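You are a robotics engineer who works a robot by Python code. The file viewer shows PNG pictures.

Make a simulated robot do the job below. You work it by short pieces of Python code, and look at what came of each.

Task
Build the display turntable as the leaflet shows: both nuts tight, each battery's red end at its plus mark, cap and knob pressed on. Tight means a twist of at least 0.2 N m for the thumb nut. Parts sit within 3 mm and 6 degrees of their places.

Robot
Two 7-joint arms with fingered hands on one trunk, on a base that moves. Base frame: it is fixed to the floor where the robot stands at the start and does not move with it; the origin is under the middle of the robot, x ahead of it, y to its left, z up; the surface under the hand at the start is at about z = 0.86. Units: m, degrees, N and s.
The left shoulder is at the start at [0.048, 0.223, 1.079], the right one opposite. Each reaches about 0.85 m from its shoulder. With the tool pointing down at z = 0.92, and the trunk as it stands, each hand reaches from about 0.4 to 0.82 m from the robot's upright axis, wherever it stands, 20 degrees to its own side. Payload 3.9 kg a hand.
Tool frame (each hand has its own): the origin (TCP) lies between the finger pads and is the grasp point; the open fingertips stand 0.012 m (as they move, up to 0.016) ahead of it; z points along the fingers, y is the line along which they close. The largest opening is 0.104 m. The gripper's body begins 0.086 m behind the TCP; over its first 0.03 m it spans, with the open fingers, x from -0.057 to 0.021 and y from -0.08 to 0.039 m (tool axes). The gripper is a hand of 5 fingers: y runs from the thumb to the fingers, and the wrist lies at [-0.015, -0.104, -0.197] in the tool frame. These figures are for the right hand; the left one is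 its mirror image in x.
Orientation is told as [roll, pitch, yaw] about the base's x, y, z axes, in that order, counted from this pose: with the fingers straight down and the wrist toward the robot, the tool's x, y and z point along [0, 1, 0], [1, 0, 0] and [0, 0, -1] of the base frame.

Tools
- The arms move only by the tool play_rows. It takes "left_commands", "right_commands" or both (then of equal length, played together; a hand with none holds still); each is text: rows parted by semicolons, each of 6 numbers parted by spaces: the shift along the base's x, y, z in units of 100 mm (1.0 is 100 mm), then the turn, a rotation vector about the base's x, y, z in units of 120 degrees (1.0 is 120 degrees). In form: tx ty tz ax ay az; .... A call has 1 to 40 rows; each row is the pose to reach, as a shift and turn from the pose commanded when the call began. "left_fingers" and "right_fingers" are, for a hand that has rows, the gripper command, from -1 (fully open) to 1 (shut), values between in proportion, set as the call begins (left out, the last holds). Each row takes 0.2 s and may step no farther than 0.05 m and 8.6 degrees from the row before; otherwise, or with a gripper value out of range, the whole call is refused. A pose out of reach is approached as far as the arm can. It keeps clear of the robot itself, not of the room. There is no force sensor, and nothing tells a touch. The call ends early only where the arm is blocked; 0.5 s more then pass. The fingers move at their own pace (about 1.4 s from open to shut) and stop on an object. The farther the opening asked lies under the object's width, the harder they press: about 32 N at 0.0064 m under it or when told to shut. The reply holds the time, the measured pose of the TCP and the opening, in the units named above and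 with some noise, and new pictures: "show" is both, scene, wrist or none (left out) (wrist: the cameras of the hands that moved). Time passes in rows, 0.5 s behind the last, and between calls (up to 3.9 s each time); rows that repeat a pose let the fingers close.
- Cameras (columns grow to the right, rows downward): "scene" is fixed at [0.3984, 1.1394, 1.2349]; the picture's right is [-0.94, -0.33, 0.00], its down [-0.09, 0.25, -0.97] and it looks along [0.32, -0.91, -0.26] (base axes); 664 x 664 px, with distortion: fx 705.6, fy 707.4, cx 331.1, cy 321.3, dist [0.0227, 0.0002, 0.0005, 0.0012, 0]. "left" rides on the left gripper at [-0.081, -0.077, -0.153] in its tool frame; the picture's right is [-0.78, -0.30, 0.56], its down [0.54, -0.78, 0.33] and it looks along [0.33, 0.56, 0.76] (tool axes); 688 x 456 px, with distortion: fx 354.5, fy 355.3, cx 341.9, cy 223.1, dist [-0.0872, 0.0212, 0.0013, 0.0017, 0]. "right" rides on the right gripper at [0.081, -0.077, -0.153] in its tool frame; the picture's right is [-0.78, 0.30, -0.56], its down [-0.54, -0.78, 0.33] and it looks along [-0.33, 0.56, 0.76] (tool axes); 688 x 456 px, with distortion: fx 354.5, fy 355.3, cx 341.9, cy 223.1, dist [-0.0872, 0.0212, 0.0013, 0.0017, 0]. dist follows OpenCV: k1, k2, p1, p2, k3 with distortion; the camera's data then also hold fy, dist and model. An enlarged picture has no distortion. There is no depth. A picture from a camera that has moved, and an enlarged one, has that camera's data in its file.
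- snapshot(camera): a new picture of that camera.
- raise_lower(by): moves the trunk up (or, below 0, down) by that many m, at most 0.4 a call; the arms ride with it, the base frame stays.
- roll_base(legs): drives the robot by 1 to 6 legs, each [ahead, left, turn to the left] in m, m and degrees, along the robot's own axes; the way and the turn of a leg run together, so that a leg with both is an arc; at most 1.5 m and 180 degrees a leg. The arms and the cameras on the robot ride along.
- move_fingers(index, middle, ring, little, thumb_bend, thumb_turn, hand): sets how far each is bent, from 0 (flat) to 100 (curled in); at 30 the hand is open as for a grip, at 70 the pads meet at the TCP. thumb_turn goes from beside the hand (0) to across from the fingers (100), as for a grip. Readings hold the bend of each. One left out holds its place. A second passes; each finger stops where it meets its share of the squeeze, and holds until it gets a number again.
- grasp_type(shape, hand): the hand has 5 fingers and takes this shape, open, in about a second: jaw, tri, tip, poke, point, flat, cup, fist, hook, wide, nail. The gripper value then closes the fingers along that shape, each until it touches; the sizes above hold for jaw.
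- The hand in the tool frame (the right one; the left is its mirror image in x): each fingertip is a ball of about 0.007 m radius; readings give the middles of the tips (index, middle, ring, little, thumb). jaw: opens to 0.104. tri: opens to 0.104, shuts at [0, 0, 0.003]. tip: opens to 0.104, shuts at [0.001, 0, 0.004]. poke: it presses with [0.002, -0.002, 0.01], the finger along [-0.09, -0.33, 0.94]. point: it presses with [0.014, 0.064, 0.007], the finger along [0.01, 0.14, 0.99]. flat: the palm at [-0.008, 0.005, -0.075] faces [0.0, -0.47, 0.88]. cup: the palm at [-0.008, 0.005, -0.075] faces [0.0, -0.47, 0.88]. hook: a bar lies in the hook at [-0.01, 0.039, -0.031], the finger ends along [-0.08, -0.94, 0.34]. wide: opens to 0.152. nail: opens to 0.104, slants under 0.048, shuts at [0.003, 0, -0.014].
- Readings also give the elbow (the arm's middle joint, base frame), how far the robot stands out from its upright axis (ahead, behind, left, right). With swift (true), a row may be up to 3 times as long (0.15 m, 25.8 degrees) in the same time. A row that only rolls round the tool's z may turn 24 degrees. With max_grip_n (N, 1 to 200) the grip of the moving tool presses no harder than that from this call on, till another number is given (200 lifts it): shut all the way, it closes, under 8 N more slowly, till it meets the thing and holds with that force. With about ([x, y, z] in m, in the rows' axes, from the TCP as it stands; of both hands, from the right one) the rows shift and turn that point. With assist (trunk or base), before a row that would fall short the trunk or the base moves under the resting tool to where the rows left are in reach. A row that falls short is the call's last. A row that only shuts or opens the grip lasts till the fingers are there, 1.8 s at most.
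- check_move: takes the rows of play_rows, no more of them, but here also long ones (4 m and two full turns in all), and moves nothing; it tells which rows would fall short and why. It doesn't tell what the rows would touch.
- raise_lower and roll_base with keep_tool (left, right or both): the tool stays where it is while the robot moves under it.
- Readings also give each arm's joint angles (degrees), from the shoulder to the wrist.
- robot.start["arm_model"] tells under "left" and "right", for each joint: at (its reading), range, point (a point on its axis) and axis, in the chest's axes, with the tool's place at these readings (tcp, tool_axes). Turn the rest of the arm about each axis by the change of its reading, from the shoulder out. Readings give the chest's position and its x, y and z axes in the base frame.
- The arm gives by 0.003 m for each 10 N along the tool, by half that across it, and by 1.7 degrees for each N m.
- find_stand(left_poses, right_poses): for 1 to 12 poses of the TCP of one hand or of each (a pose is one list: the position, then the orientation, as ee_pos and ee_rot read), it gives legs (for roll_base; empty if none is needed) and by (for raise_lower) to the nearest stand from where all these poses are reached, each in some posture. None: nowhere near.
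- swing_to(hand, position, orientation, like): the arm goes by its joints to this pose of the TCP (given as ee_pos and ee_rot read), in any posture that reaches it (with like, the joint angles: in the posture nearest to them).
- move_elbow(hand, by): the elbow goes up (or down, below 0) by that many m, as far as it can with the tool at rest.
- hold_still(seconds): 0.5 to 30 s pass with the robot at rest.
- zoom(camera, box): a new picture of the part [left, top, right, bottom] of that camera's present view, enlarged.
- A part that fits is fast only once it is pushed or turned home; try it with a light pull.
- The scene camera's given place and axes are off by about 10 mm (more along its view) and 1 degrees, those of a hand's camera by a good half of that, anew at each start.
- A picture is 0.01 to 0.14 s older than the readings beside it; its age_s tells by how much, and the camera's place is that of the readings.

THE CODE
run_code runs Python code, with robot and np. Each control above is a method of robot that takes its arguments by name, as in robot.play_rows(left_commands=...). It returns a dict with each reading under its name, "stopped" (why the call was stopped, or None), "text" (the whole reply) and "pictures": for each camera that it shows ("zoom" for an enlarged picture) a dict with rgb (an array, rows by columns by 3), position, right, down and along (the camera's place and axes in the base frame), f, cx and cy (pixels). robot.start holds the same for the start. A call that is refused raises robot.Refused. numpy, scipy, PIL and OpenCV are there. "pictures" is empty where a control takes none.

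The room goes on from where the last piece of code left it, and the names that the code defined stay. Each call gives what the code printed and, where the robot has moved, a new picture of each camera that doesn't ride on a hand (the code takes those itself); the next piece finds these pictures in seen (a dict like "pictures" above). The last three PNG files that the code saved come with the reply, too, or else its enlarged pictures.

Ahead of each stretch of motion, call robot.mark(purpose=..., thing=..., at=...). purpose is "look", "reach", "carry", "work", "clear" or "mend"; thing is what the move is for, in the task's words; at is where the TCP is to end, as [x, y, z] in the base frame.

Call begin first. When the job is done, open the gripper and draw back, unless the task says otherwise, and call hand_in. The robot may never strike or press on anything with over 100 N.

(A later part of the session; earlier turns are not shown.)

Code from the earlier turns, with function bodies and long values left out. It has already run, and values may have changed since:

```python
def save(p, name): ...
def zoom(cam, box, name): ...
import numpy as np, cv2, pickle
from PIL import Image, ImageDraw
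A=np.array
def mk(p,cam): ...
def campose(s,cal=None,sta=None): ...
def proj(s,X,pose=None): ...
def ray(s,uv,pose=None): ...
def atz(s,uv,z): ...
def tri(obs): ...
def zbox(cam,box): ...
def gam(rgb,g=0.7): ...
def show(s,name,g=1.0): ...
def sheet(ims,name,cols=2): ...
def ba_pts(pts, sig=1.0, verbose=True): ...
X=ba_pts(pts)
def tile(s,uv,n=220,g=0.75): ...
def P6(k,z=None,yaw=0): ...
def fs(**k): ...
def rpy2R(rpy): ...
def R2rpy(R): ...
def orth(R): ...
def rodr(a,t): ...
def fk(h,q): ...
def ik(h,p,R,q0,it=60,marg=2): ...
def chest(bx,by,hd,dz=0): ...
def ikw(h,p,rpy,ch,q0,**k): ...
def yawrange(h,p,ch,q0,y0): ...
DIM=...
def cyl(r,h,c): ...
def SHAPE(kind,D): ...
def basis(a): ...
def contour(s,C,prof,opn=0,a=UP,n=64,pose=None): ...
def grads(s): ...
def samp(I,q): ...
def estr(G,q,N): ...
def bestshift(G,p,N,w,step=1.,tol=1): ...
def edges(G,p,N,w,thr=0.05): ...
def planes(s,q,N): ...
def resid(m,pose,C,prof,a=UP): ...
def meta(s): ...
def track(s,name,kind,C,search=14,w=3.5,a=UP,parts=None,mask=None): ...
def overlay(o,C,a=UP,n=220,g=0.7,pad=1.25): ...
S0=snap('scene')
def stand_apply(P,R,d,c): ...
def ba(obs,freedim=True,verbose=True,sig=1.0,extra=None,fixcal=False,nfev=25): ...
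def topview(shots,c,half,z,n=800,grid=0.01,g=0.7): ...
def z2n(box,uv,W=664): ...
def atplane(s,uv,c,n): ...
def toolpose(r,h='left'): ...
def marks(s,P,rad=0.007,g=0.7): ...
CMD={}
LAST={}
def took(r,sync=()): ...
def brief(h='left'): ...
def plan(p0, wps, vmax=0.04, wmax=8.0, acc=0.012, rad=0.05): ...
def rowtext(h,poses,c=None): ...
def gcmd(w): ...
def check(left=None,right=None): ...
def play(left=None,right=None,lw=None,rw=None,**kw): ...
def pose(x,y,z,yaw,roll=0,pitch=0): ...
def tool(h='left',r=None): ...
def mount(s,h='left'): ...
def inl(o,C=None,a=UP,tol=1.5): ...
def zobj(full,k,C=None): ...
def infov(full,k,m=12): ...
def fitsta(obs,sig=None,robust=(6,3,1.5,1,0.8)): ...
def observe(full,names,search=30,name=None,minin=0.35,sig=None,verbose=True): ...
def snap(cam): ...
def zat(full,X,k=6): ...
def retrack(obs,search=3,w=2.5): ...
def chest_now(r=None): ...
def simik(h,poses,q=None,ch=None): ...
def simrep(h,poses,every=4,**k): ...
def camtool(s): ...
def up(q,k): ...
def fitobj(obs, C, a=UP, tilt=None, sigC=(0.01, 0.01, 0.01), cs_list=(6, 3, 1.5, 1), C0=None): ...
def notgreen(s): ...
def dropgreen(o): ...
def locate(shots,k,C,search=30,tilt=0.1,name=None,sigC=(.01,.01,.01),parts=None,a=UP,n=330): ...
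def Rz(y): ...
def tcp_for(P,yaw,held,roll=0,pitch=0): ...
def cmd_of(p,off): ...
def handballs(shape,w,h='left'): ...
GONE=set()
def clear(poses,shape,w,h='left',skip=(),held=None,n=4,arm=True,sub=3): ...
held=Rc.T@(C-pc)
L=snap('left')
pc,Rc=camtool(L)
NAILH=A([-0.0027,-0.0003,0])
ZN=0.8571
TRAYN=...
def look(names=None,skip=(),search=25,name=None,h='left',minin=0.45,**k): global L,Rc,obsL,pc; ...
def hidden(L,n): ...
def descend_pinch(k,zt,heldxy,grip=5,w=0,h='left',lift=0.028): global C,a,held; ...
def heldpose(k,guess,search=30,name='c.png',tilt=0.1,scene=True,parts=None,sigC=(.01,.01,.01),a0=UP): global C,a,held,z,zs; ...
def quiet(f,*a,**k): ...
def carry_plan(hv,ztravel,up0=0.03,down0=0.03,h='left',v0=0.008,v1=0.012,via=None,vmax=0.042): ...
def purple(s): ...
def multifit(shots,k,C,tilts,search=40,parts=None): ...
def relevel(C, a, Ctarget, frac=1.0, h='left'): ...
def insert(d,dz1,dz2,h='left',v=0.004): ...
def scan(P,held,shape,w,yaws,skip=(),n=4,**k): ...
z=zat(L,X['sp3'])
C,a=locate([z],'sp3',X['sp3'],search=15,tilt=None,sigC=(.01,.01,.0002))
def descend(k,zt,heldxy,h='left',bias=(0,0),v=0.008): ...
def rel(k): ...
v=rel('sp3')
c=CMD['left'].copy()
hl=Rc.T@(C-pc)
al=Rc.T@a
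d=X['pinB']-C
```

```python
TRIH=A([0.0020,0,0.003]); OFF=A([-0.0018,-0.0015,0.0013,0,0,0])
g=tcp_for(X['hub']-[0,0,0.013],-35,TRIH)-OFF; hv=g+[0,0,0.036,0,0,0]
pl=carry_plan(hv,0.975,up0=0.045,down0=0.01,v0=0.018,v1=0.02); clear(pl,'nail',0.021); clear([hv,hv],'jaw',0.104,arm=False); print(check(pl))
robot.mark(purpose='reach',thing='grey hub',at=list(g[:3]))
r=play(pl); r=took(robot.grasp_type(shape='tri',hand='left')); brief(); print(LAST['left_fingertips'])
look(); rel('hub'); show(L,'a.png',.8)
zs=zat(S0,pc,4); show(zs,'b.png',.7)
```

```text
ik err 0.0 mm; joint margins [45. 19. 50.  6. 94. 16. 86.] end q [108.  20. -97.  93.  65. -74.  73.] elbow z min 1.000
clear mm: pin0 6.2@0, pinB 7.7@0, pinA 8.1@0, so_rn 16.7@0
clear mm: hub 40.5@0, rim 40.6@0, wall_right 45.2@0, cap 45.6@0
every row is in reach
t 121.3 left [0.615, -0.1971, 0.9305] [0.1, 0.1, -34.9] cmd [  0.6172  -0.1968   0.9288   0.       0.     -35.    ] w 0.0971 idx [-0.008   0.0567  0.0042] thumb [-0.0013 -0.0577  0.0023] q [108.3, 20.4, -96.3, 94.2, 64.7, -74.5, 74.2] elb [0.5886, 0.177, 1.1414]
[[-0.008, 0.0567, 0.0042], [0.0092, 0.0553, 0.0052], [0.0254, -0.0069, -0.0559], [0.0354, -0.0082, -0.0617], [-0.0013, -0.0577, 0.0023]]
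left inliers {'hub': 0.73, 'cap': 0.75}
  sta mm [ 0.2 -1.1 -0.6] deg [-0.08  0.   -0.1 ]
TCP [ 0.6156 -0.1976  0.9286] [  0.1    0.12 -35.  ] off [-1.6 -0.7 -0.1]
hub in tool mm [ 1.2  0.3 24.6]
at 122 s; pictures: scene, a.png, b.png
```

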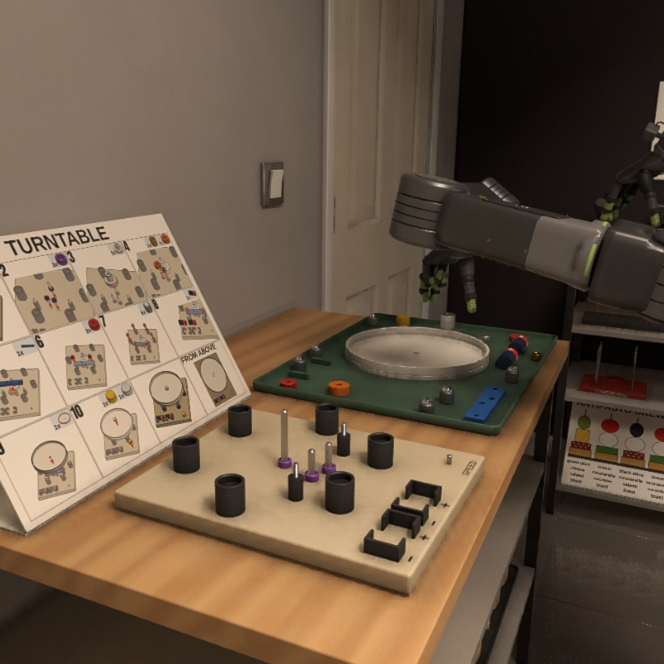

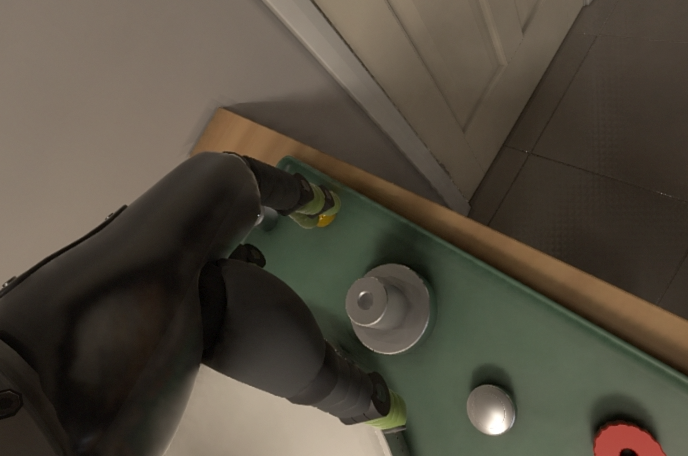

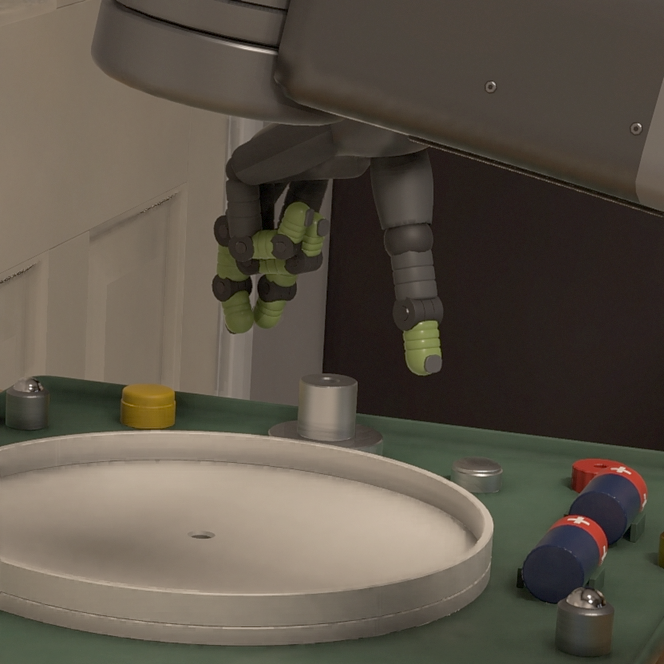

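```python
TRIH=A([-0.0003,-0.0003,0.003])
def descend(k,zt,heldxy,h='left',bias=(0,0),v=0.008,**kw):
    c=CMD[h].copy(); want=X[k][:2]-(Rc@np.r_[heldxy[:2],0])[:2]; d=np.r_[want-pc[:2]+bias,zt-pc[2],0,0,0]; print('correction',np.round(d[:3]*1000,1))
    play(plan(c,[(c+d*[1,1,0.45,0,0,0],v,0.006),(c+d,v)],acc=0.005),**kw)
descend('hub',X['hub'][2]-0.0105,TRIH,lw=0.046)
play([CMD['left']],lw=0,max_grip_n=14); brief(); print(LAST['left_fingertips'])
look(skip=['hub']); heldpose('hub',X['hub'])
```

```text
correction [  1.4   1.  -35.1]
t 125.0 left [0.6165, -0.1969, 0.8948] [0.1, 0.1, -34.9] cmd [  0.6185  -0.1959   0.8937   0.       0.     -35.    ] w 0.022 idx [-0.0086  0.0149  0.0039] thumb [-0.0006 -0.0203  0.0031] q [104.8, 20.4, -97.9, 94.6, 60.7, -72.7, 76.2] elb [0.5899, 0.1755, 1.121]
[[-0.0086, 0.0149, 0.0039], [0.0086, 0.0162, 0.0026], [0.0245, -0.0069, -0.0575], [0.036, -0.0079, -0.0639], [-0.0006, -0.0203, 0.0031]]
left inliers {'cap': 0.56}
  sta mm [-0.1 -0.3 -0.7] deg [-0.03  0.01 -0.  ]
TCP [ 0.6162 -0.1975  0.8947] [  0.03   0.03 -34.91] off [-2.3 -1.6  1. ]
hub at [ 0.6166 -0.1958  0.9047] tilt deg (toward x,y) [0.2 0.3] sd [0.15 0.09 0.15] inl [0.55, 0.34]
held [ 0.0016 -0.0007 -0.01  ] axis in tool [ 0.4 -0.1]
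at 125 s; pictures: scene, c.png
```

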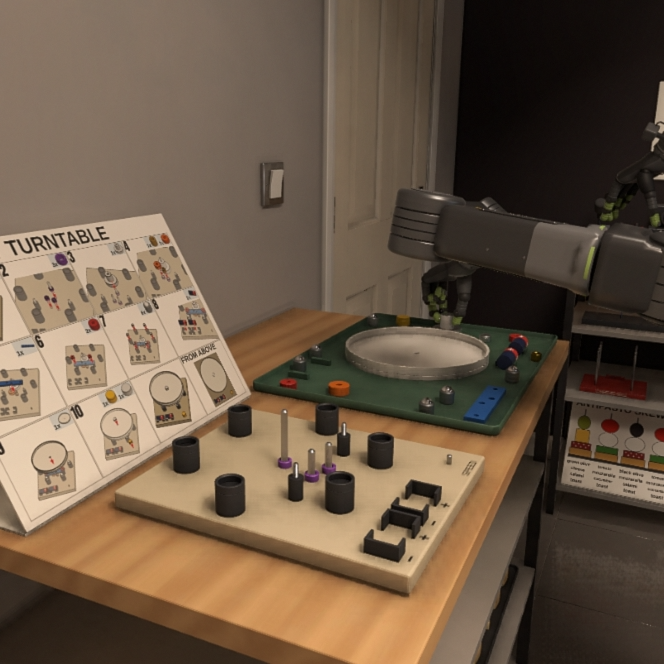

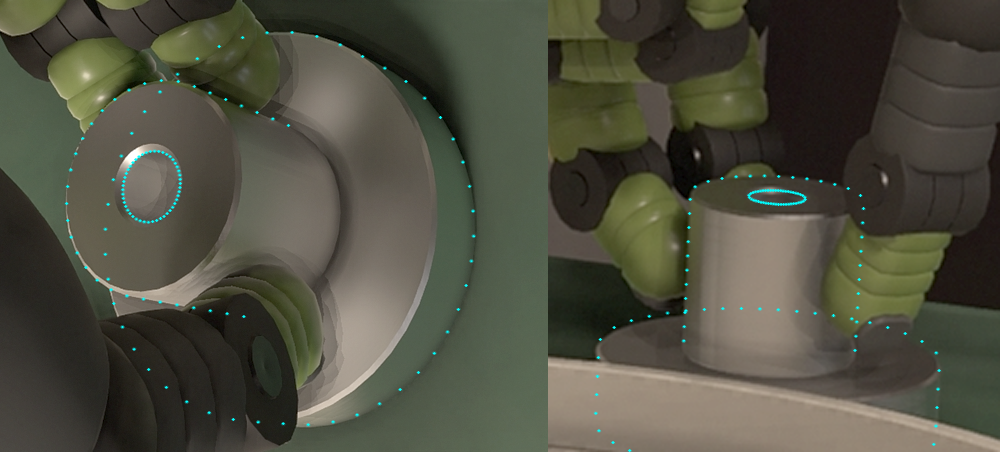

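```python
GONE.add('hub')
hv=tcp_for(X['pin0']+[0,0,0.0395+0.008],-12,held)-A([-0.001,-0.0003,0.0018,0,0,0])
robot.mark(purpose='carry',thing='grey hub',at=[*hv[:2],0.918])
pl=carry_plan(hv,1.0,up0=0.035,down0=0.012,v0=0.012,v1=0.01)
hb=[(held[0]+0.021*np.cos(t),held[1]+0.021*np.sin(t),held[2]+0.033,0.007) for t in np.linspace(0,6.28,12)]+[(held[0],held[1],held[2]+0.033,0.007)]
m=clear(pl,'tri',0.024,held=hb); print(len(pl),check(pl))
r=play(pl); brief(); look(); heldpose('hub',pc+Rc@held); print('bottom to pin',X['pin0']-(C-a*0.0395))
```

```text
ik err 0.0 mm; joint margins [45. 30. 50. 15. 81. 28. 97.] end q [125. 117. -85. 105.  82. -85.   3.] elbow z min 1.025
clear mm: pin0 5.7@22, floor 9.1@0, rim 15.5@0, platter 17.6@0
23 every row is in reach
t 130.7 left [0.6712, 0.4787, 0.9856] [0.2, 0.0, -12.0] cmd [  0.6749   0.4795   0.9844   0.       0.     -12.    ] w 0.0195 idx [-0.0088  0.0126  0.0035] thumb [ 0.0005 -0.018   0.0026] q [122.6, 117.3, -81.8, 105.7, 83.5, -85.4, 4.0] elb [0.3213, 0.5677, 1.0223]
left inliers {'pin0': 0.0, 'studR': 0.89, 'so_rn': 0.96, 'pinB': 0.8, 'pinA': 0.9, 'so_r': 0.75, 'studL': 0.87, 'so_fr': 0.79}
  sta mm [-0.5 -0.  -0.6] deg [-0.06  0.03  0.07]
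TCP [0.6716 0.479  0.9846] [  0.22   0.07 -11.95] off [-3.2 -0.5  0.3]
hub at [0.6728 0.482  0.9942] tilt deg (toward x,y) [1.  0.3] sd [0.12 0.1  0.11] inl [0.53, 0.29]
held [ 0.0033  0.0005 -0.0095] axis in tool [0.7 0.9]
bottom to pin [ 0.0014 -0.0009 -0.006 ]
at 131 s; pictures: scene, c.png
```

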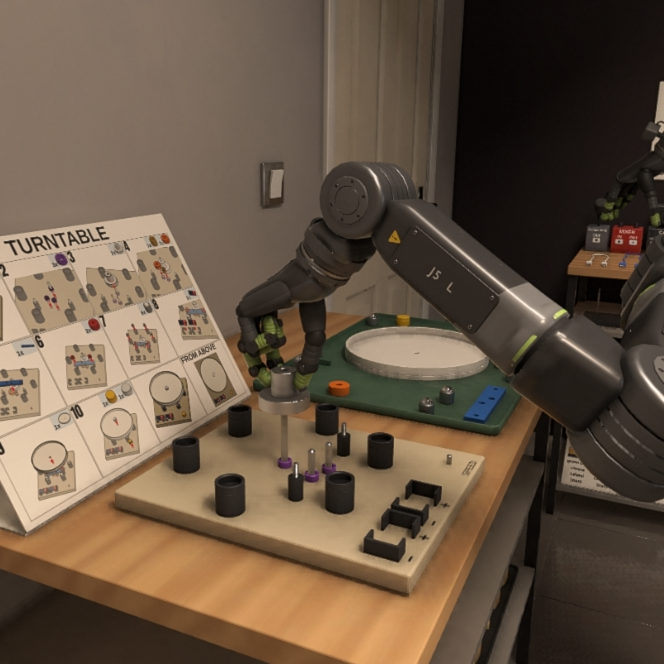

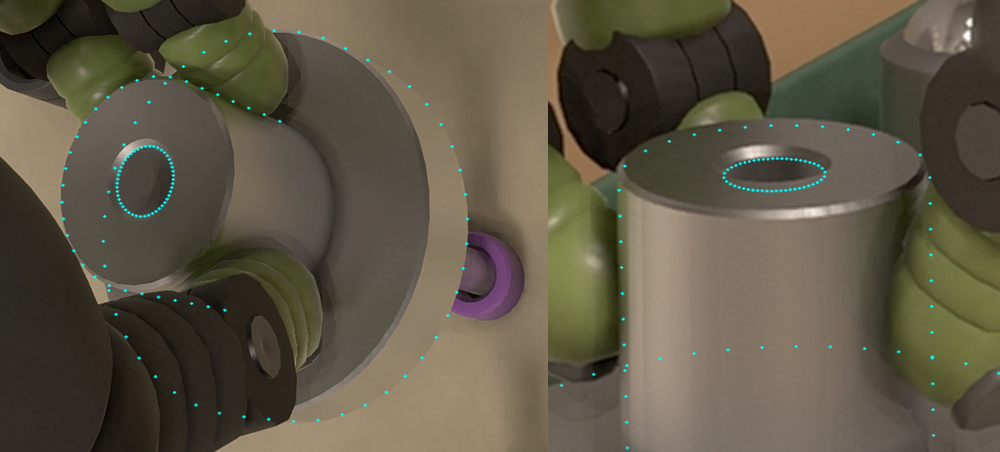

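```python
def fitdims(obs,C,a,keys,tilt=0.1):
    v=np.r_[C,a[:2],[DIM[k]*1e-3 for k in keys]]; v0=v.copy(); sg=np.r_[[.01]*3,[tilt]*2,[.001]*len(keys)]; n=len(v)
    ax=lambda v:A([v[3],v[4],np.sqrt(1-v[3]**2-v[4]**2)])
    def f(v):
        D=dict(DIM); D.update({k:x*1e3 for k,x in zip(keys,v[5:])})
        return np.concatenate([resid(m,campose(o['s']),v[:3],SHAPE(o['kind'],D)[k][0],ax(v))*o['s']['f'] for o in obs for k,m in o['m'].items()])
    for cs in (6,3,1.5,1):
        for it in range(3):
            r=f(v); J=np.stack([(f(v+np.eye(n)[j]*1e-6)-r)/1e-6 for j in range(n)],1); W=0.12/(1+(r/cs)**2)**1.5
            v=v-np.linalg.solve(J.T@(W[:,None]*J)+np.diag(1/sg**2),J.T@(W*r)+(v-v0)/sg**2)
    DIM.update({k:x*1e3 for k,x in zip(keys,v[5:])}); return v[:3],ax(v)
zs=zobj(S0,'hub',C)
for w in (8,6,4,2.5):
    obs=[dropgreen(track(s,'hub','hub',C,search=0,w=w,a=a,parts=['out','fl'])) for s in (z,zs)]
    C,a=fitdims(obs,C,a,['hub_r','hub_h','hub_c','hub_fr','hub_fh'])
print(C,np.degrees(a[:2]),{k:round(DIM[k],2) for k in DIM if k.startswith('hub')},[inl(o,C,a) for o in obs])
sheet([overlay(o,C,a,n=500,pad=1.3) for o in obs],'a.png',2)
print('bottom to pin',X['pin0']-(C-a*DIM['hub_fh']*1e-3))
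```

```text
[0.673  0.4818 0.9947] [ 0.6538 -0.7646] {'hub_r': np.float64(13.02), 'hub_h': np.float64(27.41), 'hub_c': np.float64(-0.66), 'hub_hr': np.float64(4.58), 'hub_fr': np.float64(28.02), 'hub_fh': np.float64(40.17)} [np.float64(0.4824561403508772), np.float64(0.49122807017543857)]
bottom to pin [ 0.001  -0.0014 -0.0059]
at 131 s; pictures: a.png
```

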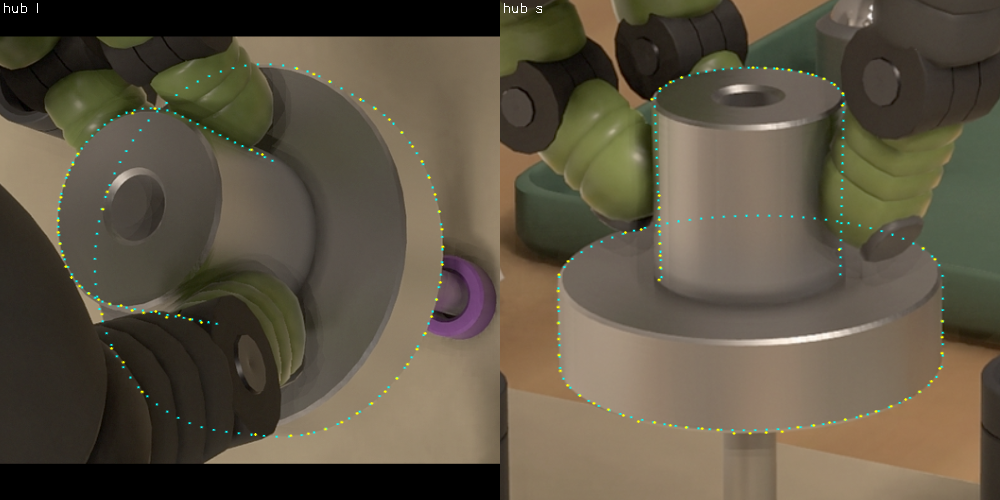

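```python
DIM.update(hub_r=13.9,hub_c=0.3)
held=Rc.T@(C-pc); al=Rc.T@a
insert([0.0005,-0.0009],-0.003,-0.022,v=0.006)
look(skip=['pin0']); heldpose('hub',pc+Rc@held,search=20,a0=Rc@al,parts=['out','fl']); print('mid to pin',X['pin0']-(C-a*0.02))
```

```text
t 132.1 left [0.6724, 0.4789, 0.9641] [0.2, 0.1, -11.9] cmd [  0.6754   0.4786   0.9624   0.       0.     -12.    ] w 0.0195 idx [-0.0088  0.0126  0.0035] thumb [ 0.0005 -0.018   0.0026] q [121.8, 118.9, -85.2, 106.6, 82.9, -81.3, 3.8] elb [0.3136, 0.5689, 1.0217]
left inliers {'studR': 0.89, 'so_rn': 0.91, 'pinB': 0.78, 'so_r': 0.76, 'pinA': 0.94, 'studL': 0.87, 'so_fr': 0.77}
  sta mm [ 1.  -0.7  0.2] deg [-0.08 -0.04  0.1 ]
TCP [0.6733 0.4777 0.9634] [  0.21   0.09 -11.94] off [-2.1 -0.9  1. ]
hub at [0.6746 0.481  0.9733] tilt deg (toward x,y) [ 0.7 -0.1] sd [0.16 0.16 0.12] inl [0.48, 0.47]
held [ 0.0035  0.0006 -0.0099] axis in tool [0.3 0.6]
mid to pin [-0.0008 -0.0001 -0.0046]
at 132 s; pictures: scene, c.png
```

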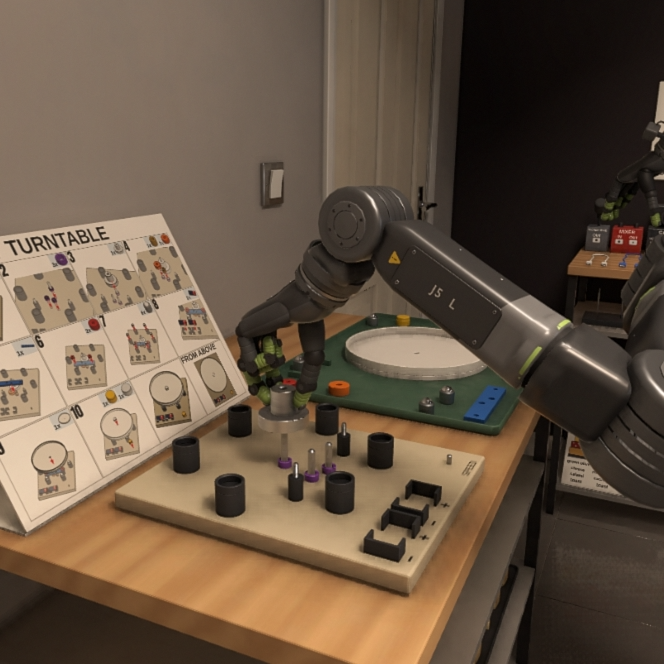

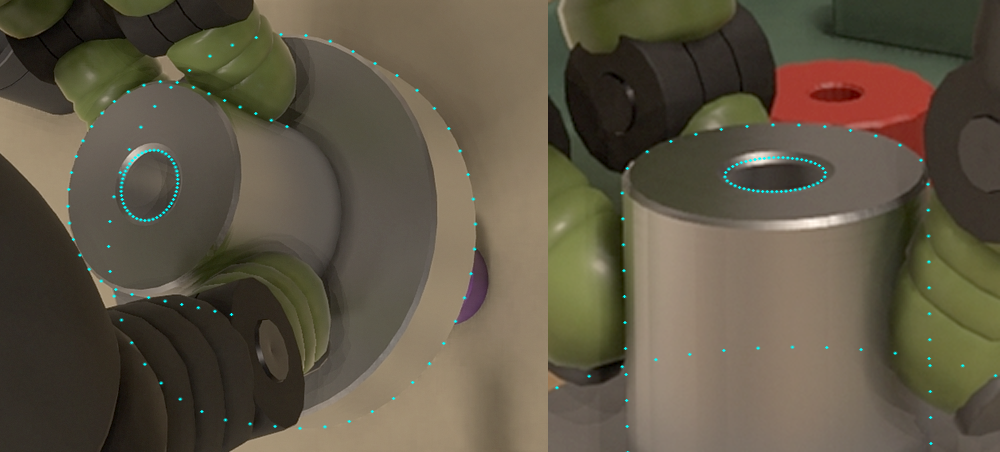

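```python
insert([-0.0006,0],-0.005,0.9297-C[2],v=0.009)
look(skip=['pin0']); heldpose('hub',pc+Rc@held,search=20,a0=Rc@al,parts=['out','fl'])
if C[2]<0.932:
    robot.mark(purpose='clear',thing='grey hub',at=[0.674,0.478,0.975])
    r=play([CMD['left']],lw=0.042,max_grip_n=200); brief()
    zs=zat(S0,X['pin0']-[0,0,0.04],5); show(zs,'a.png',.7)
print(X['orange'],X['brass'])
```

```text
t 133.8 left [0.6729, 0.4777, 0.9211] [0.1, 0.0, -11.9] cmd [  0.6748   0.4786   0.9188   0.       0.     -12.    ] w 0.0197 idx [-0.0089  0.0122  0.0039] thumb [ 0.0002 -0.0193  0.0027] q [122.9, 122.1, -93.5, 108.3, 80.2, -74.5, 3.3] elb [0.294, 0.5686, 1.0118]
left inliers {'studR': 0.89, 'so_rn': 0.66, 'pinB': 0.9, 'so_r': 0.76, 'studL': 0.89, 'so_fr': 0.79, 'so_l': 0.59}
  sta mm [-0.6  0.1  1.2] deg [ 0.04 -0.03 -0.01]
TCP [0.6735 0.4769 0.921 ] [  0.19   0.04 -11.94] off [-1.3 -1.7  2.2]
hub at [0.674  0.4807 0.9313] tilt deg (toward x,y) [0.2 0.3] sd [0.14 0.15 0.12] inl [0.48, 0.48]
held [ 0.0038 -0.0002 -0.0102] axis in tool [0.6 0.1]
t 135.6 left [0.6729, 0.4775, 0.9213] [0.2, 0.0, -12.0] cmd [  0.6748   0.4786   0.9188   0.       0.     -12.    ] w 0.0428 idx [-0.0087  0.0284  0.0043] thumb [ 0.0011 -0.0302  0.0032] q [122.9, 122.1, -93.5, 108.3, 80.2, -74.5, 3.3] elb [0.294, 0.5686, 1.0118]
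[0.7077 0.1938 0.8771] [ 0.4397 -0.085   0.8771]
at 136 s; pictures: scene, c.png, a.png
```

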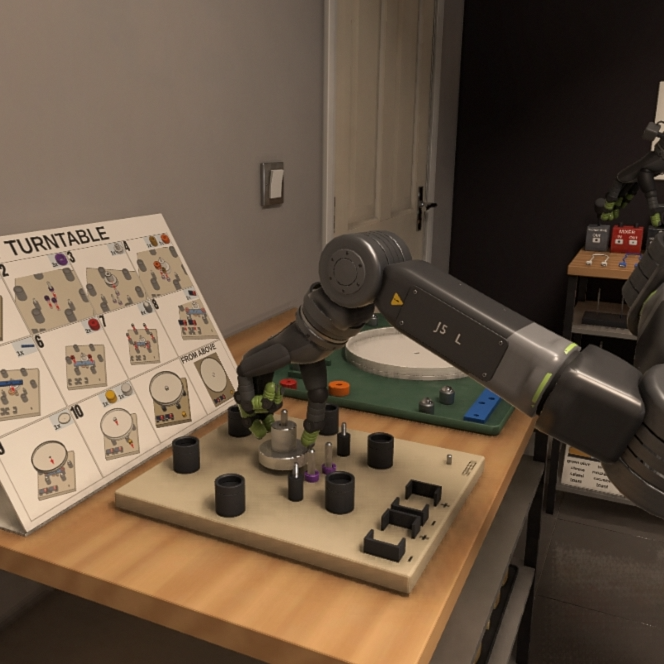

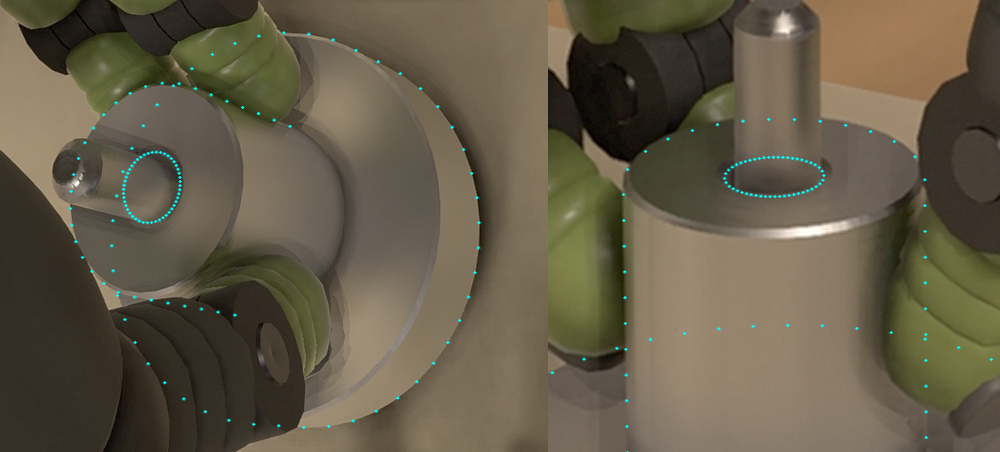

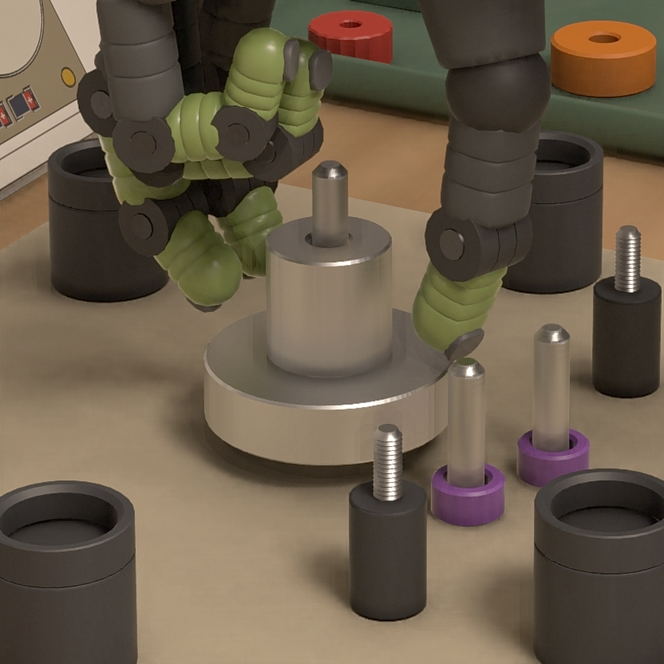

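```python
_hb=handballs
def handballs(shape,w,h='left'):
    B=_hb(shape,w,'left')
    if shape=='tri':
        B[10:22,0]-=0.002
        for a_,b_ in [((.028,.03,-.033,.009),(.027,.002,-.035,.008)),((.044,.025,-.043,.009),(.04,.001,-.043,.008))]: B=np.r_[B,np.linspace(a_,b_,4)]
    if h=='right': B[:,0]*=-1
    return B
zs=zobj(S0,'hub',A([*X['pin0'][:2],0.929])); C,a=locate([zs],'hub',A([*X['pin0'][:2],0.929]),search=15,tilt=None,sigC=(.0003,.0003,.01),parts=['out','fl'])
X['hub']=C; GONE.discard('hub'); TRAYN=[k for k in TRAYN if k not in('hub','sp2','sp3')]
for sh,w in (('tri',0.038),('tip',0.04)):
    print(sh,'pinA'); scan(X['pinA']+[0,0,0.002],[0,0,0],sh,w,list(range(-90,-40,15))+list(range(0,150,15)),skip=['pinA'],n=3)
print('orange'); scan(X['orange'],[0,0,0],'tri',0.044,range(-45,60,15),skip=['orange'],n=3)
```

```text
hub at [0.6737 0.4811 0.9307] tilt deg (toward x,y) [-0.  0.] sd [0.15 0.28 0.2 ] inl [0.63]
tri pinA
-90 clear mm: pinB -7.2@0, pin0 0.5@0, studL 2.2@0
-75 clear mm: pin0 -5.6@0, pinB -0.6@0, hub 3.4@0
-60 clear mm: pin0 -4.2@0, hub -4.2@0, hub_fl 3.9@0
-45 clear mm: hub -7.6@0, pin0 -1.2@0, hub_fl 3.9@0
0 clear mm: hub -6.6@0, pin0 1.8@0, hub_fl 3.9@0
15 clear mm: hub 0.0@0, hub_fl 3.9@0, pinB 8.5@0
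30 clear mm: pinB 2.2@0, hub_fl 4.0@0, hub 7.9@0
45 clear mm: pinB -4.3@0, hub_fl 6.4@0, studL_post 10.0@0
60 clear mm: pinB -10.0@0, studL 5.5@0, studL_post 6.6@0
75 clear mm: pinB -8.1@0, studL 3.9@0, studL_post 6.2@0
90 clear mm: pinB -1.4@0, studL 6.9@0, hub_fl 7.8@0
105 clear mm: hub_fl 3.4@0, studL 4.0@0, pinB 5.0@0
120 clear mm: hub_fl 1.9@0, hub 3.1@0, studL 6.6@0
135 clear mm: hub -4.0@0, hub_fl 1.9@0, pin0 2.0@0
tip pinA
-90 clear mm: pin0 0.5@0, pinB 0.6@0, studL 1.5@0
-75 clear mm: pin0 -5.6@0, studL 4.7@0, studL_post 5.4@0
-60 clear mm: pin0 -4.2@0, hub_fl 3.9@0, hub 4.2@0
-45 clear mm: pin0 -5.0@0, hub -3.3@0, hub_fl 3.9@0
0 clear mm: hub -0.1@0, hub_fl 3.9@0, pin0 8.8@0
15 clear mm: hub_fl 4.2@0, hub 7.9@0, pinB 9.0@0
30 clear mm: pinB 2.6@0, hub_fl 7.1@0, hub 16.0@0
45 clear mm: pinB -4.0@0, hub_fl 12.1@0, studL_post 17.6@0
60 clear mm: pinB -10.0@0, studL_post 11.8@0, studL 12.8@0
75 clear mm: pinB -7.8@0, studL 6.8@0, studL_post 7.8@0
90 clear mm: pinB -1.1@0, studL 4.3@0, studL_post 6.4@0
105 clear mm: hub_fl 3.4@0, pinB 5.4@0, studL 7.1@0
120 clear mm: hub_fl 1.9@0, hub 2.9@0, pin0 11.0@0
135 clear mm: hub -4.5@0, pin0 1.8@0, hub_fl 1.9@0
orange
-45 clear mm: floor 0.5@0, wall_left 16.8@0, rib1 34.2@0
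-30 clear mm: floor 0.5@0, wall_left 23.8@0, nut1 31.3@0
-15 clear mm: floor 0.5@0, nut1 27.7@0, wall_left 31.3@0
0 clear mm: floor 0.5@0, wall_left 25.5@0, nut1 27.5@0
15 clear mm: floor 0.5@0, wall_left 18.5@0, nut1 27.8@0
30 clear mm: floor 0.5@0, wall_left 12.8@0, nut1 27.8@0
45 clear mm: floor 0.5@0, wall_left 8.9@0, nut1 31.3@0
at 136 s; pictures: 569_zoom.png
```

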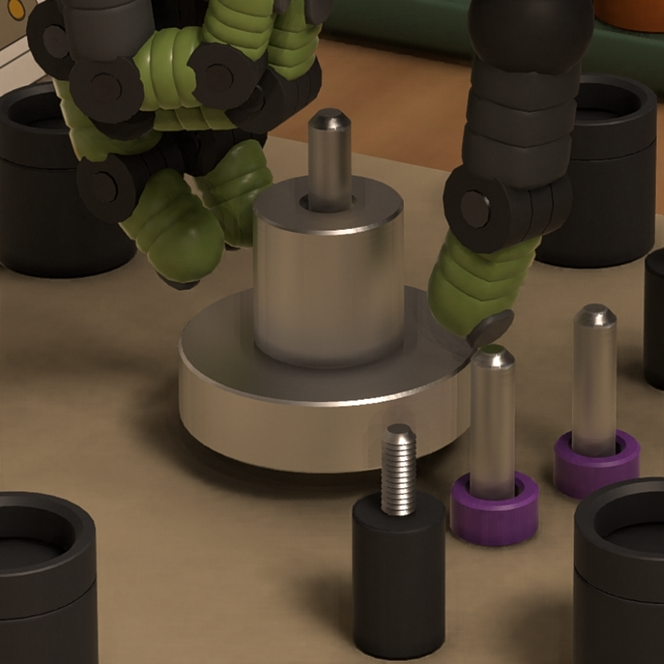

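```python
for k,p in (('sp2','pinA'),('sp3','pinB')):
    G=A([*X[p][:2],0.889]); zs=zat(S0,G); C,a=locate([zs],k,G,search=15,tilt=None,sigC=(.0005,.0005,.01),parts=['out'])
    for uv in []: pass
def zline(s,xy,uv):
    zz=np.linspace(0.86,1.0,1401); P=proj(s,np.c_[np.tile(xy,(len(zz),1)),zz]); return zz[np.argmin(np.linalg.norm(P-uv,axis=1))]
zs=zat(S0,A([0.645,0.49,0.893])); q=up(tile(zs,proj(zs,A([0.648,0.488,0.893])),330),3)
I=gam(q['rgb']).copy()
for zz,col in ((0.882,(255,0,0)),(0.889,(0,255,255)),(0.8905,(255,255,0))):
    for p,rr in (('pinA',7.6),('pinB',7.6),('pin0',28)):
        for u in contour(q,A([*X[p][:2],zz]),[(rr,0)],n=40 if rr<10 else 120)[0]: cv2.circle(I,tuple(np.round(u).astype(int)),1,col,-1)
Image.fromarray(I).save('a.png')
```

```text
sp2 at [0.6332 0.5004 0.889 ] tilt deg (toward x,y) [-0.  0.] sd [0.21 0.47 0.3 ] inl [0.69]
sp3 at [0.6219 0.4774 0.889 ] tilt deg (toward x,y) [0. 0.] sd [0.21 0.47 0.3 ] inl [0.58]
at 136 s; pictures: a.png
```

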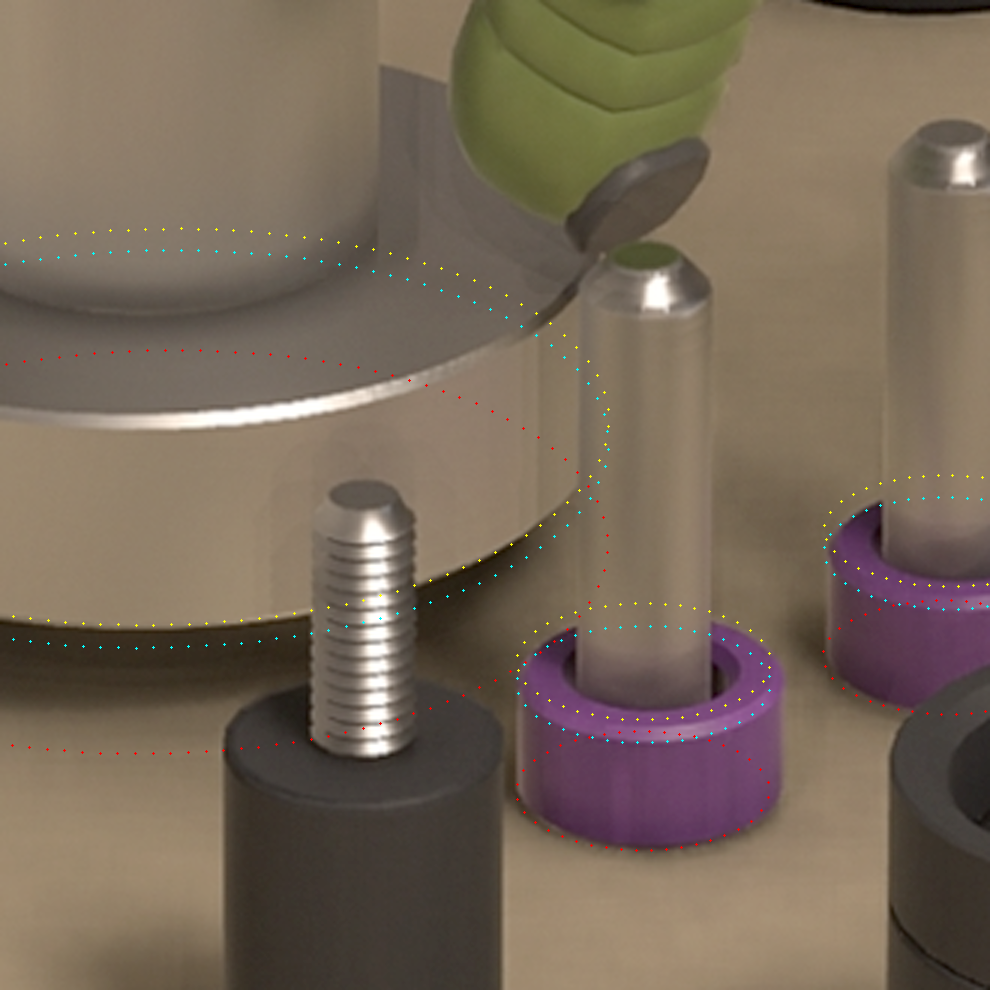

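```python
TRIH=A([0.0008,-0.0005,0.003]); ZT=0.8768
g=tcp_for([*X['orange'][:2],ZT],5,[*TRIH[:2],0])-OFF; hv=g+[0,0,0.022,0,0,0]
pl=carry_plan(hv,0.985,up0=0.05,down0=0.02,v0=0.018,v1=0.015); clear(pl,'tri',0.044); print(len(pl),check(pl))
robot.mark(purpose='reach',thing='orange wheel',at=list(g[:3]))
r=play(pl,lw=0.046); brief()
look(); rel('orange')
descend('orange',ZT,TRIH); look(); v=rel('orange')
if abs(v[0]-TRIH[0])<0.002:
    play([CMD['left']],lw=0,max_grip_n=8); brief(); print(LAST['left_fingertips'])
    look(skip=['orange']); heldpose('orange',X['orange'])
```

```text
ik err 0.0 mm; joint margins [47. 26. 48. 21. 82. 24. 91.] end q [108.  79. -99. 123.  56. -83.  81.] elbow z min 1.014
clear mm: hub 4.7@0, pinA 10.6@0, orange 11.4@13, hub_fl 13.5@0
14 every row is in reach
t 139.5 left [0.7082, 0.1944, 0.8973] [-0.1, -0.1, 5.0] cmd [0.7101 0.1945 0.8975 0.     0.     5.    ] w 0.0461 idx [-0.0094  0.0302  0.0036] thumb [ 0.0003 -0.031   0.0032] q [101.7, 80.0, -91.0, 124.1, 55.8, -85.3, 80.2] elb [0.4963, 0.485, 1.0845]
left inliers {'orange': 1.0, 'ball1': 0.58, 'ball2': 0.92, 'nut1': 0.3}
  sta mm [-1.2 -0.5 -0.3] deg [ 0.   -0.1   0.02]
TCP [0.7077 0.1929 0.898 ] [-0.05 -0.1   5.01] off [-2.4 -1.6  0.5]
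orange in tool mm [ 0.9  0.1 20.8]
correction [  0.6   0.1 -21.2]
left inliers {'ball1': 0.86}
  sta mm [ 1.  -0.8 -0.2] deg [-0.07 -0.05 -0.05]
TCP [0.7099 0.1938 0.8782] [-0.02  0.01  4.97] off [-0.8 -0.9  1.8]
orange in tool mm [ 0.2 -2.2  1. ]
t 142.2 left [0.708, 0.1936, 0.8792] [-0.1, -0.1, 5.0] cmd [0.7107 0.1947 0.8763 0.     0.     5.    ] w 0.0269 idx [-0.0089  0.0185  0.0036] thumb [-0.0002 -0.0226  0.0027] q [99.2, 80.1, -92.2, 124.0, 53.2, -82.9, 81.7] elb [0.4997, 0.4874, 1.0805]
[[-0.0089, 0.0185, 0.0036], [0.0093, 0.0192, 0.0039], [0.0247, -0.0062, -0.0583], [0.0357, -0.0082, -0.064], [-0.0002, -0.0226, 0.0027]]
left inliers {'ball1': 0.8}
  sta mm [ 1.1 -0.9 -0.6] deg [-0.07 -0.02 -0.05]
TCP [0.7099 0.1937 0.8779] [-0.02  0.01  4.94] off [-0.8 -1.   1.6]
orange at [0.7095 0.1936 0.8771] tilt deg (toward x,y) [0.6 0.4] sd [0.08 0.09 0.12] inl [0.75, 0.57]
held [-0.0001 -0.0004  0.0009] axis in tool [0.3 0.7]
at 142 s; pictures: scene, c.png
```

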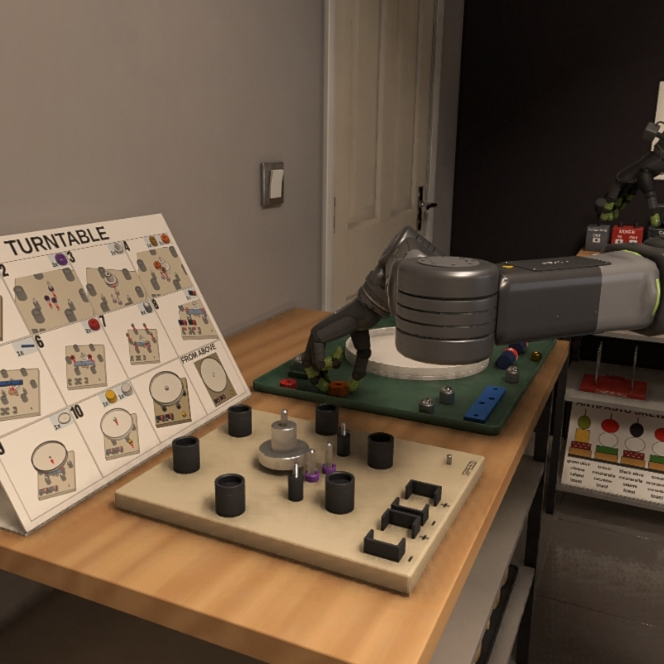

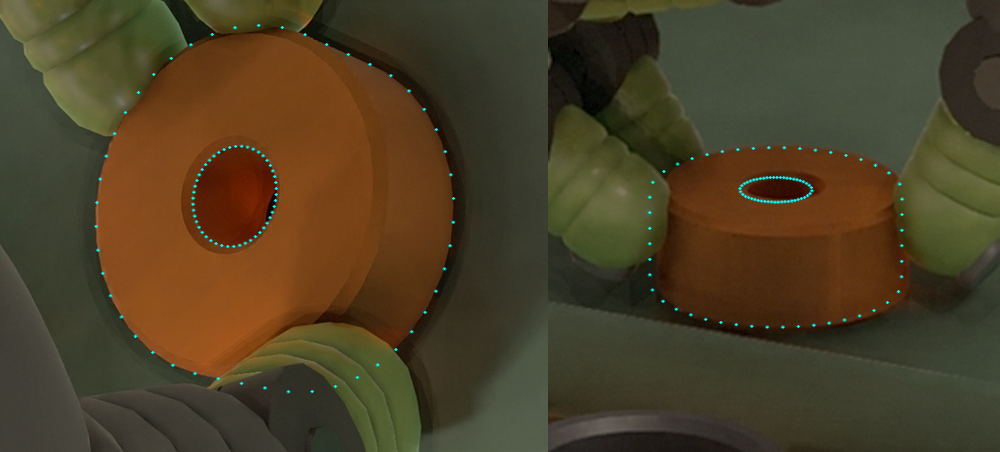

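```python
GONE.add('orange')
hv=tcp_for(X['pinA']+[0,0,0.0128+0.006],24,held)-A([-0.0015,-0.0008,0.0014,0,0,0])
robot.mark(purpose='carry',thing='orange wheel',at=[*hv[:2],0.919])
c=CMD['left'].copy(); r=play(plan(c,[(c+[0,0,0.022,0,0,0],0.008)],acc=0.005)); brief()
look(); heldpose('orange',pc+Rc@held,tilt=0.3,name='a.png')
if held[2]<0.002 and np.degrees(np.arccos(a[2]))<5:
    hv=tcp_for(X['pinA']+[0,0,0.0128+0.006],24,held)-A([-0.0015,-0.0008,0.0014,0,0,0])
    pl=carry_plan(hv,0.985,up0=0.02,down0=0.035,v0=0.02); m=clear(pl,'tri',0.028,skip=['floor'],held=[(*held[:2],0.007,0.018)],n=6)
    if m>-0.008:
        r=play(pl); brief(); look(skip=['pinA']); heldpose('orange',pc+Rc@held,tilt=0.3); print('to pin',X['pinA']-(C-a*0.012))
```

```text
t 143.7 left [0.7094, 0.1945, 0.8998] [-0.1, -0.1, 5.0] cmd [0.7107 0.1947 0.8983 0.     0.     5.    ] w 0.0269 idx [-0.0086  0.0193  0.0029] thumb [ 0.0001 -0.0212  0.0031] q [103.5, 79.8, -93.2, 123.8, 55.9, -84.9, 80.4] elb [0.4991, 0.4838, 1.0886]
left inliers {'ball1': 0.62, 'ball2': 1.0, 'nut1': 0.4}
  sta mm [-0.4 -0.6  1.6] deg [-0.12 -0.06 -0.07]
TCP [0.7089 0.1928 0.9007] [-0.07 -0.09  4.95] off [-1.8 -1.9  2.4]
orange at [0.7092 0.1933 0.8993] tilt deg (toward x,y) [-0.4  2.2] sd [0.08 0.08 0.11] inl [0.7, 0.84]
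held [0.0004 0.0003 0.0014] axis in tool [ 2.1 -0.1]
ik err 0.0 mm; joint margins [53. 21. 54. 19. 97. 19. 93.] end q [117. 126. -88. 120.  62. -85.  45.] elbow z min 1.024
clear mm: pinA -6.2@13, hub 6.1@13, pinB 7.8@13, hub_fl 10.4@13, pin0 14.4@13, floor 20.2@0
t 147.6 left [0.631, 0.5008, 0.9374] [0.0, -0.2, 24.2] cmd [ 0.6349  0.5008  0.9355  0.      0.     24.    ] w 0.0267 idx [-0.0086  0.0189  0.0027] thumb [ 0.0001 -0.0212  0.0031] q [120.8, 126.0, -87.1, 121.4, 62.2, -89.2, 43.3] elb [0.2719, 0.5718, 1.0058]
left inliers {'studR': 0.9, 'so_rn': 0.74, 'pin0': 0.48, 'so_r': 0.74, 'pinB': 0.84, 'so_fr': 0.78, 'so_fl': 0.75}
  sta mm [ 0.1 -1.8  0.2] deg [-0.01 -0.09 -0.06]
TCP [0.631  0.4994 0.9376] [-0.03 -0.12 24.18] off [-3.9 -1.4  2.1]
orange at [0.6312 0.4999 0.9366] tilt deg (toward x,y) [0.5 1.9] sd [0.06 0.08 0.09] inl [0.81, 0.6]
held [0.0004 0.0004 0.0009] axis in tool [1.5 1.4]
to pin [ 0.0024  0.001  -0.008 ]
at 148 s; pictures: scene, a.png, c.png
```

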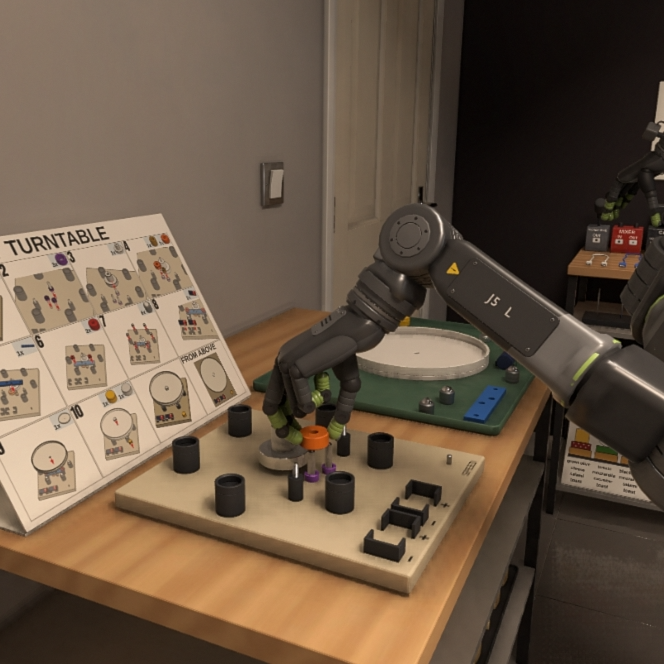

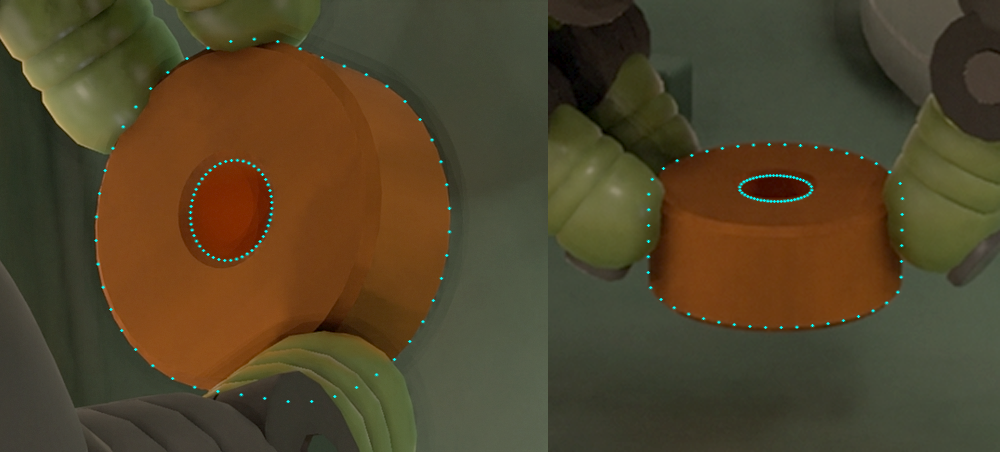

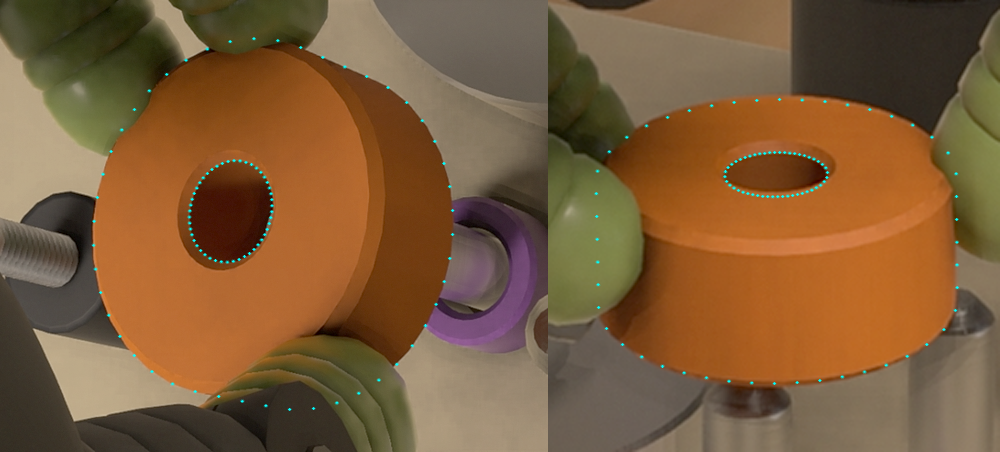

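```python
al=Rc.T@a
insert([0.0013,0.0009],-0.004,0.9185-C[2],v=0.005)
look(skip=['pinA']); heldpose('orange',pc+Rc@held,search=20,a0=Rc@al,tilt=0.3); d=X['pinA']-(C-a*0.007); print('to pin',d)
if np.linalg.norm(d[:2])<0.0013 and C[2]<0.9215:
    robot.mark(purpose='clear',thing='orange wheel',at=[0.633,0.5,0.97])
    r=play([CMD['left']],lw=0.038,max_grip_n=200); brief()
    zs=zat(S0,X['pinA']-[0,0,0.015],6); show(zs,'a.png',.7)
```

```text
t 148.8 left [0.6339, 0.5009, 0.9211] [0.0, -0.1, 24.2] cmd [ 0.6362  0.5017  0.9173  0.      0.     24.    ] w 0.0267 idx [-0.0081  0.0177  0.0033] thumb [ 0.0011 -0.0221  0.0025] q [120.2, 126.9, -90.4, 121.4, 60.6, -85.9, 44.1] elb [0.2699, 0.5698, 1.0045]
left inliers {'studR': 0.9, 'so_rn': 0.57, 'pin0': 0.54, 'so_r': 0.73, 'pinB': 0.9, 'so_fr': 0.79, 'so_fl': 0.74}
  sta mm [-0.1 -0.5 -0.2] deg [-0.06 -0.09 -0.04]
TCP [0.6345 0.5002 0.9201] [ 0.02 -0.05 24.14] off [-1.7 -1.5  2.8]
orange at [0.6342 0.5005 0.9193] tilt deg (toward x,y) [0.8 0.8] sd [0.06 0.07 0.08] inl [0.79, 0.74]
held [ 0.0004 -0.0001  0.0008] axis in tool [0.4 1.1]
to pin [-0.0006  0.0001  0.0043]
t 150.4 left [0.6331, 0.5017, 0.9199] [0.0, -0.2, 24.2] cmd [ 0.6362  0.5017  0.9173  0.      0.     24.    ] w 0.0381 idx [-0.0079  0.0262  0.0035] thumb [ 0.0002 -0.0276  0.0038] q [120.2, 126.9, -90.5, 121.5, 60.5, -85.7, 44.2] elb [0.2674, 0.5682, 1.0071]
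at 150 s; pictures: scene, c.png, a.png
```

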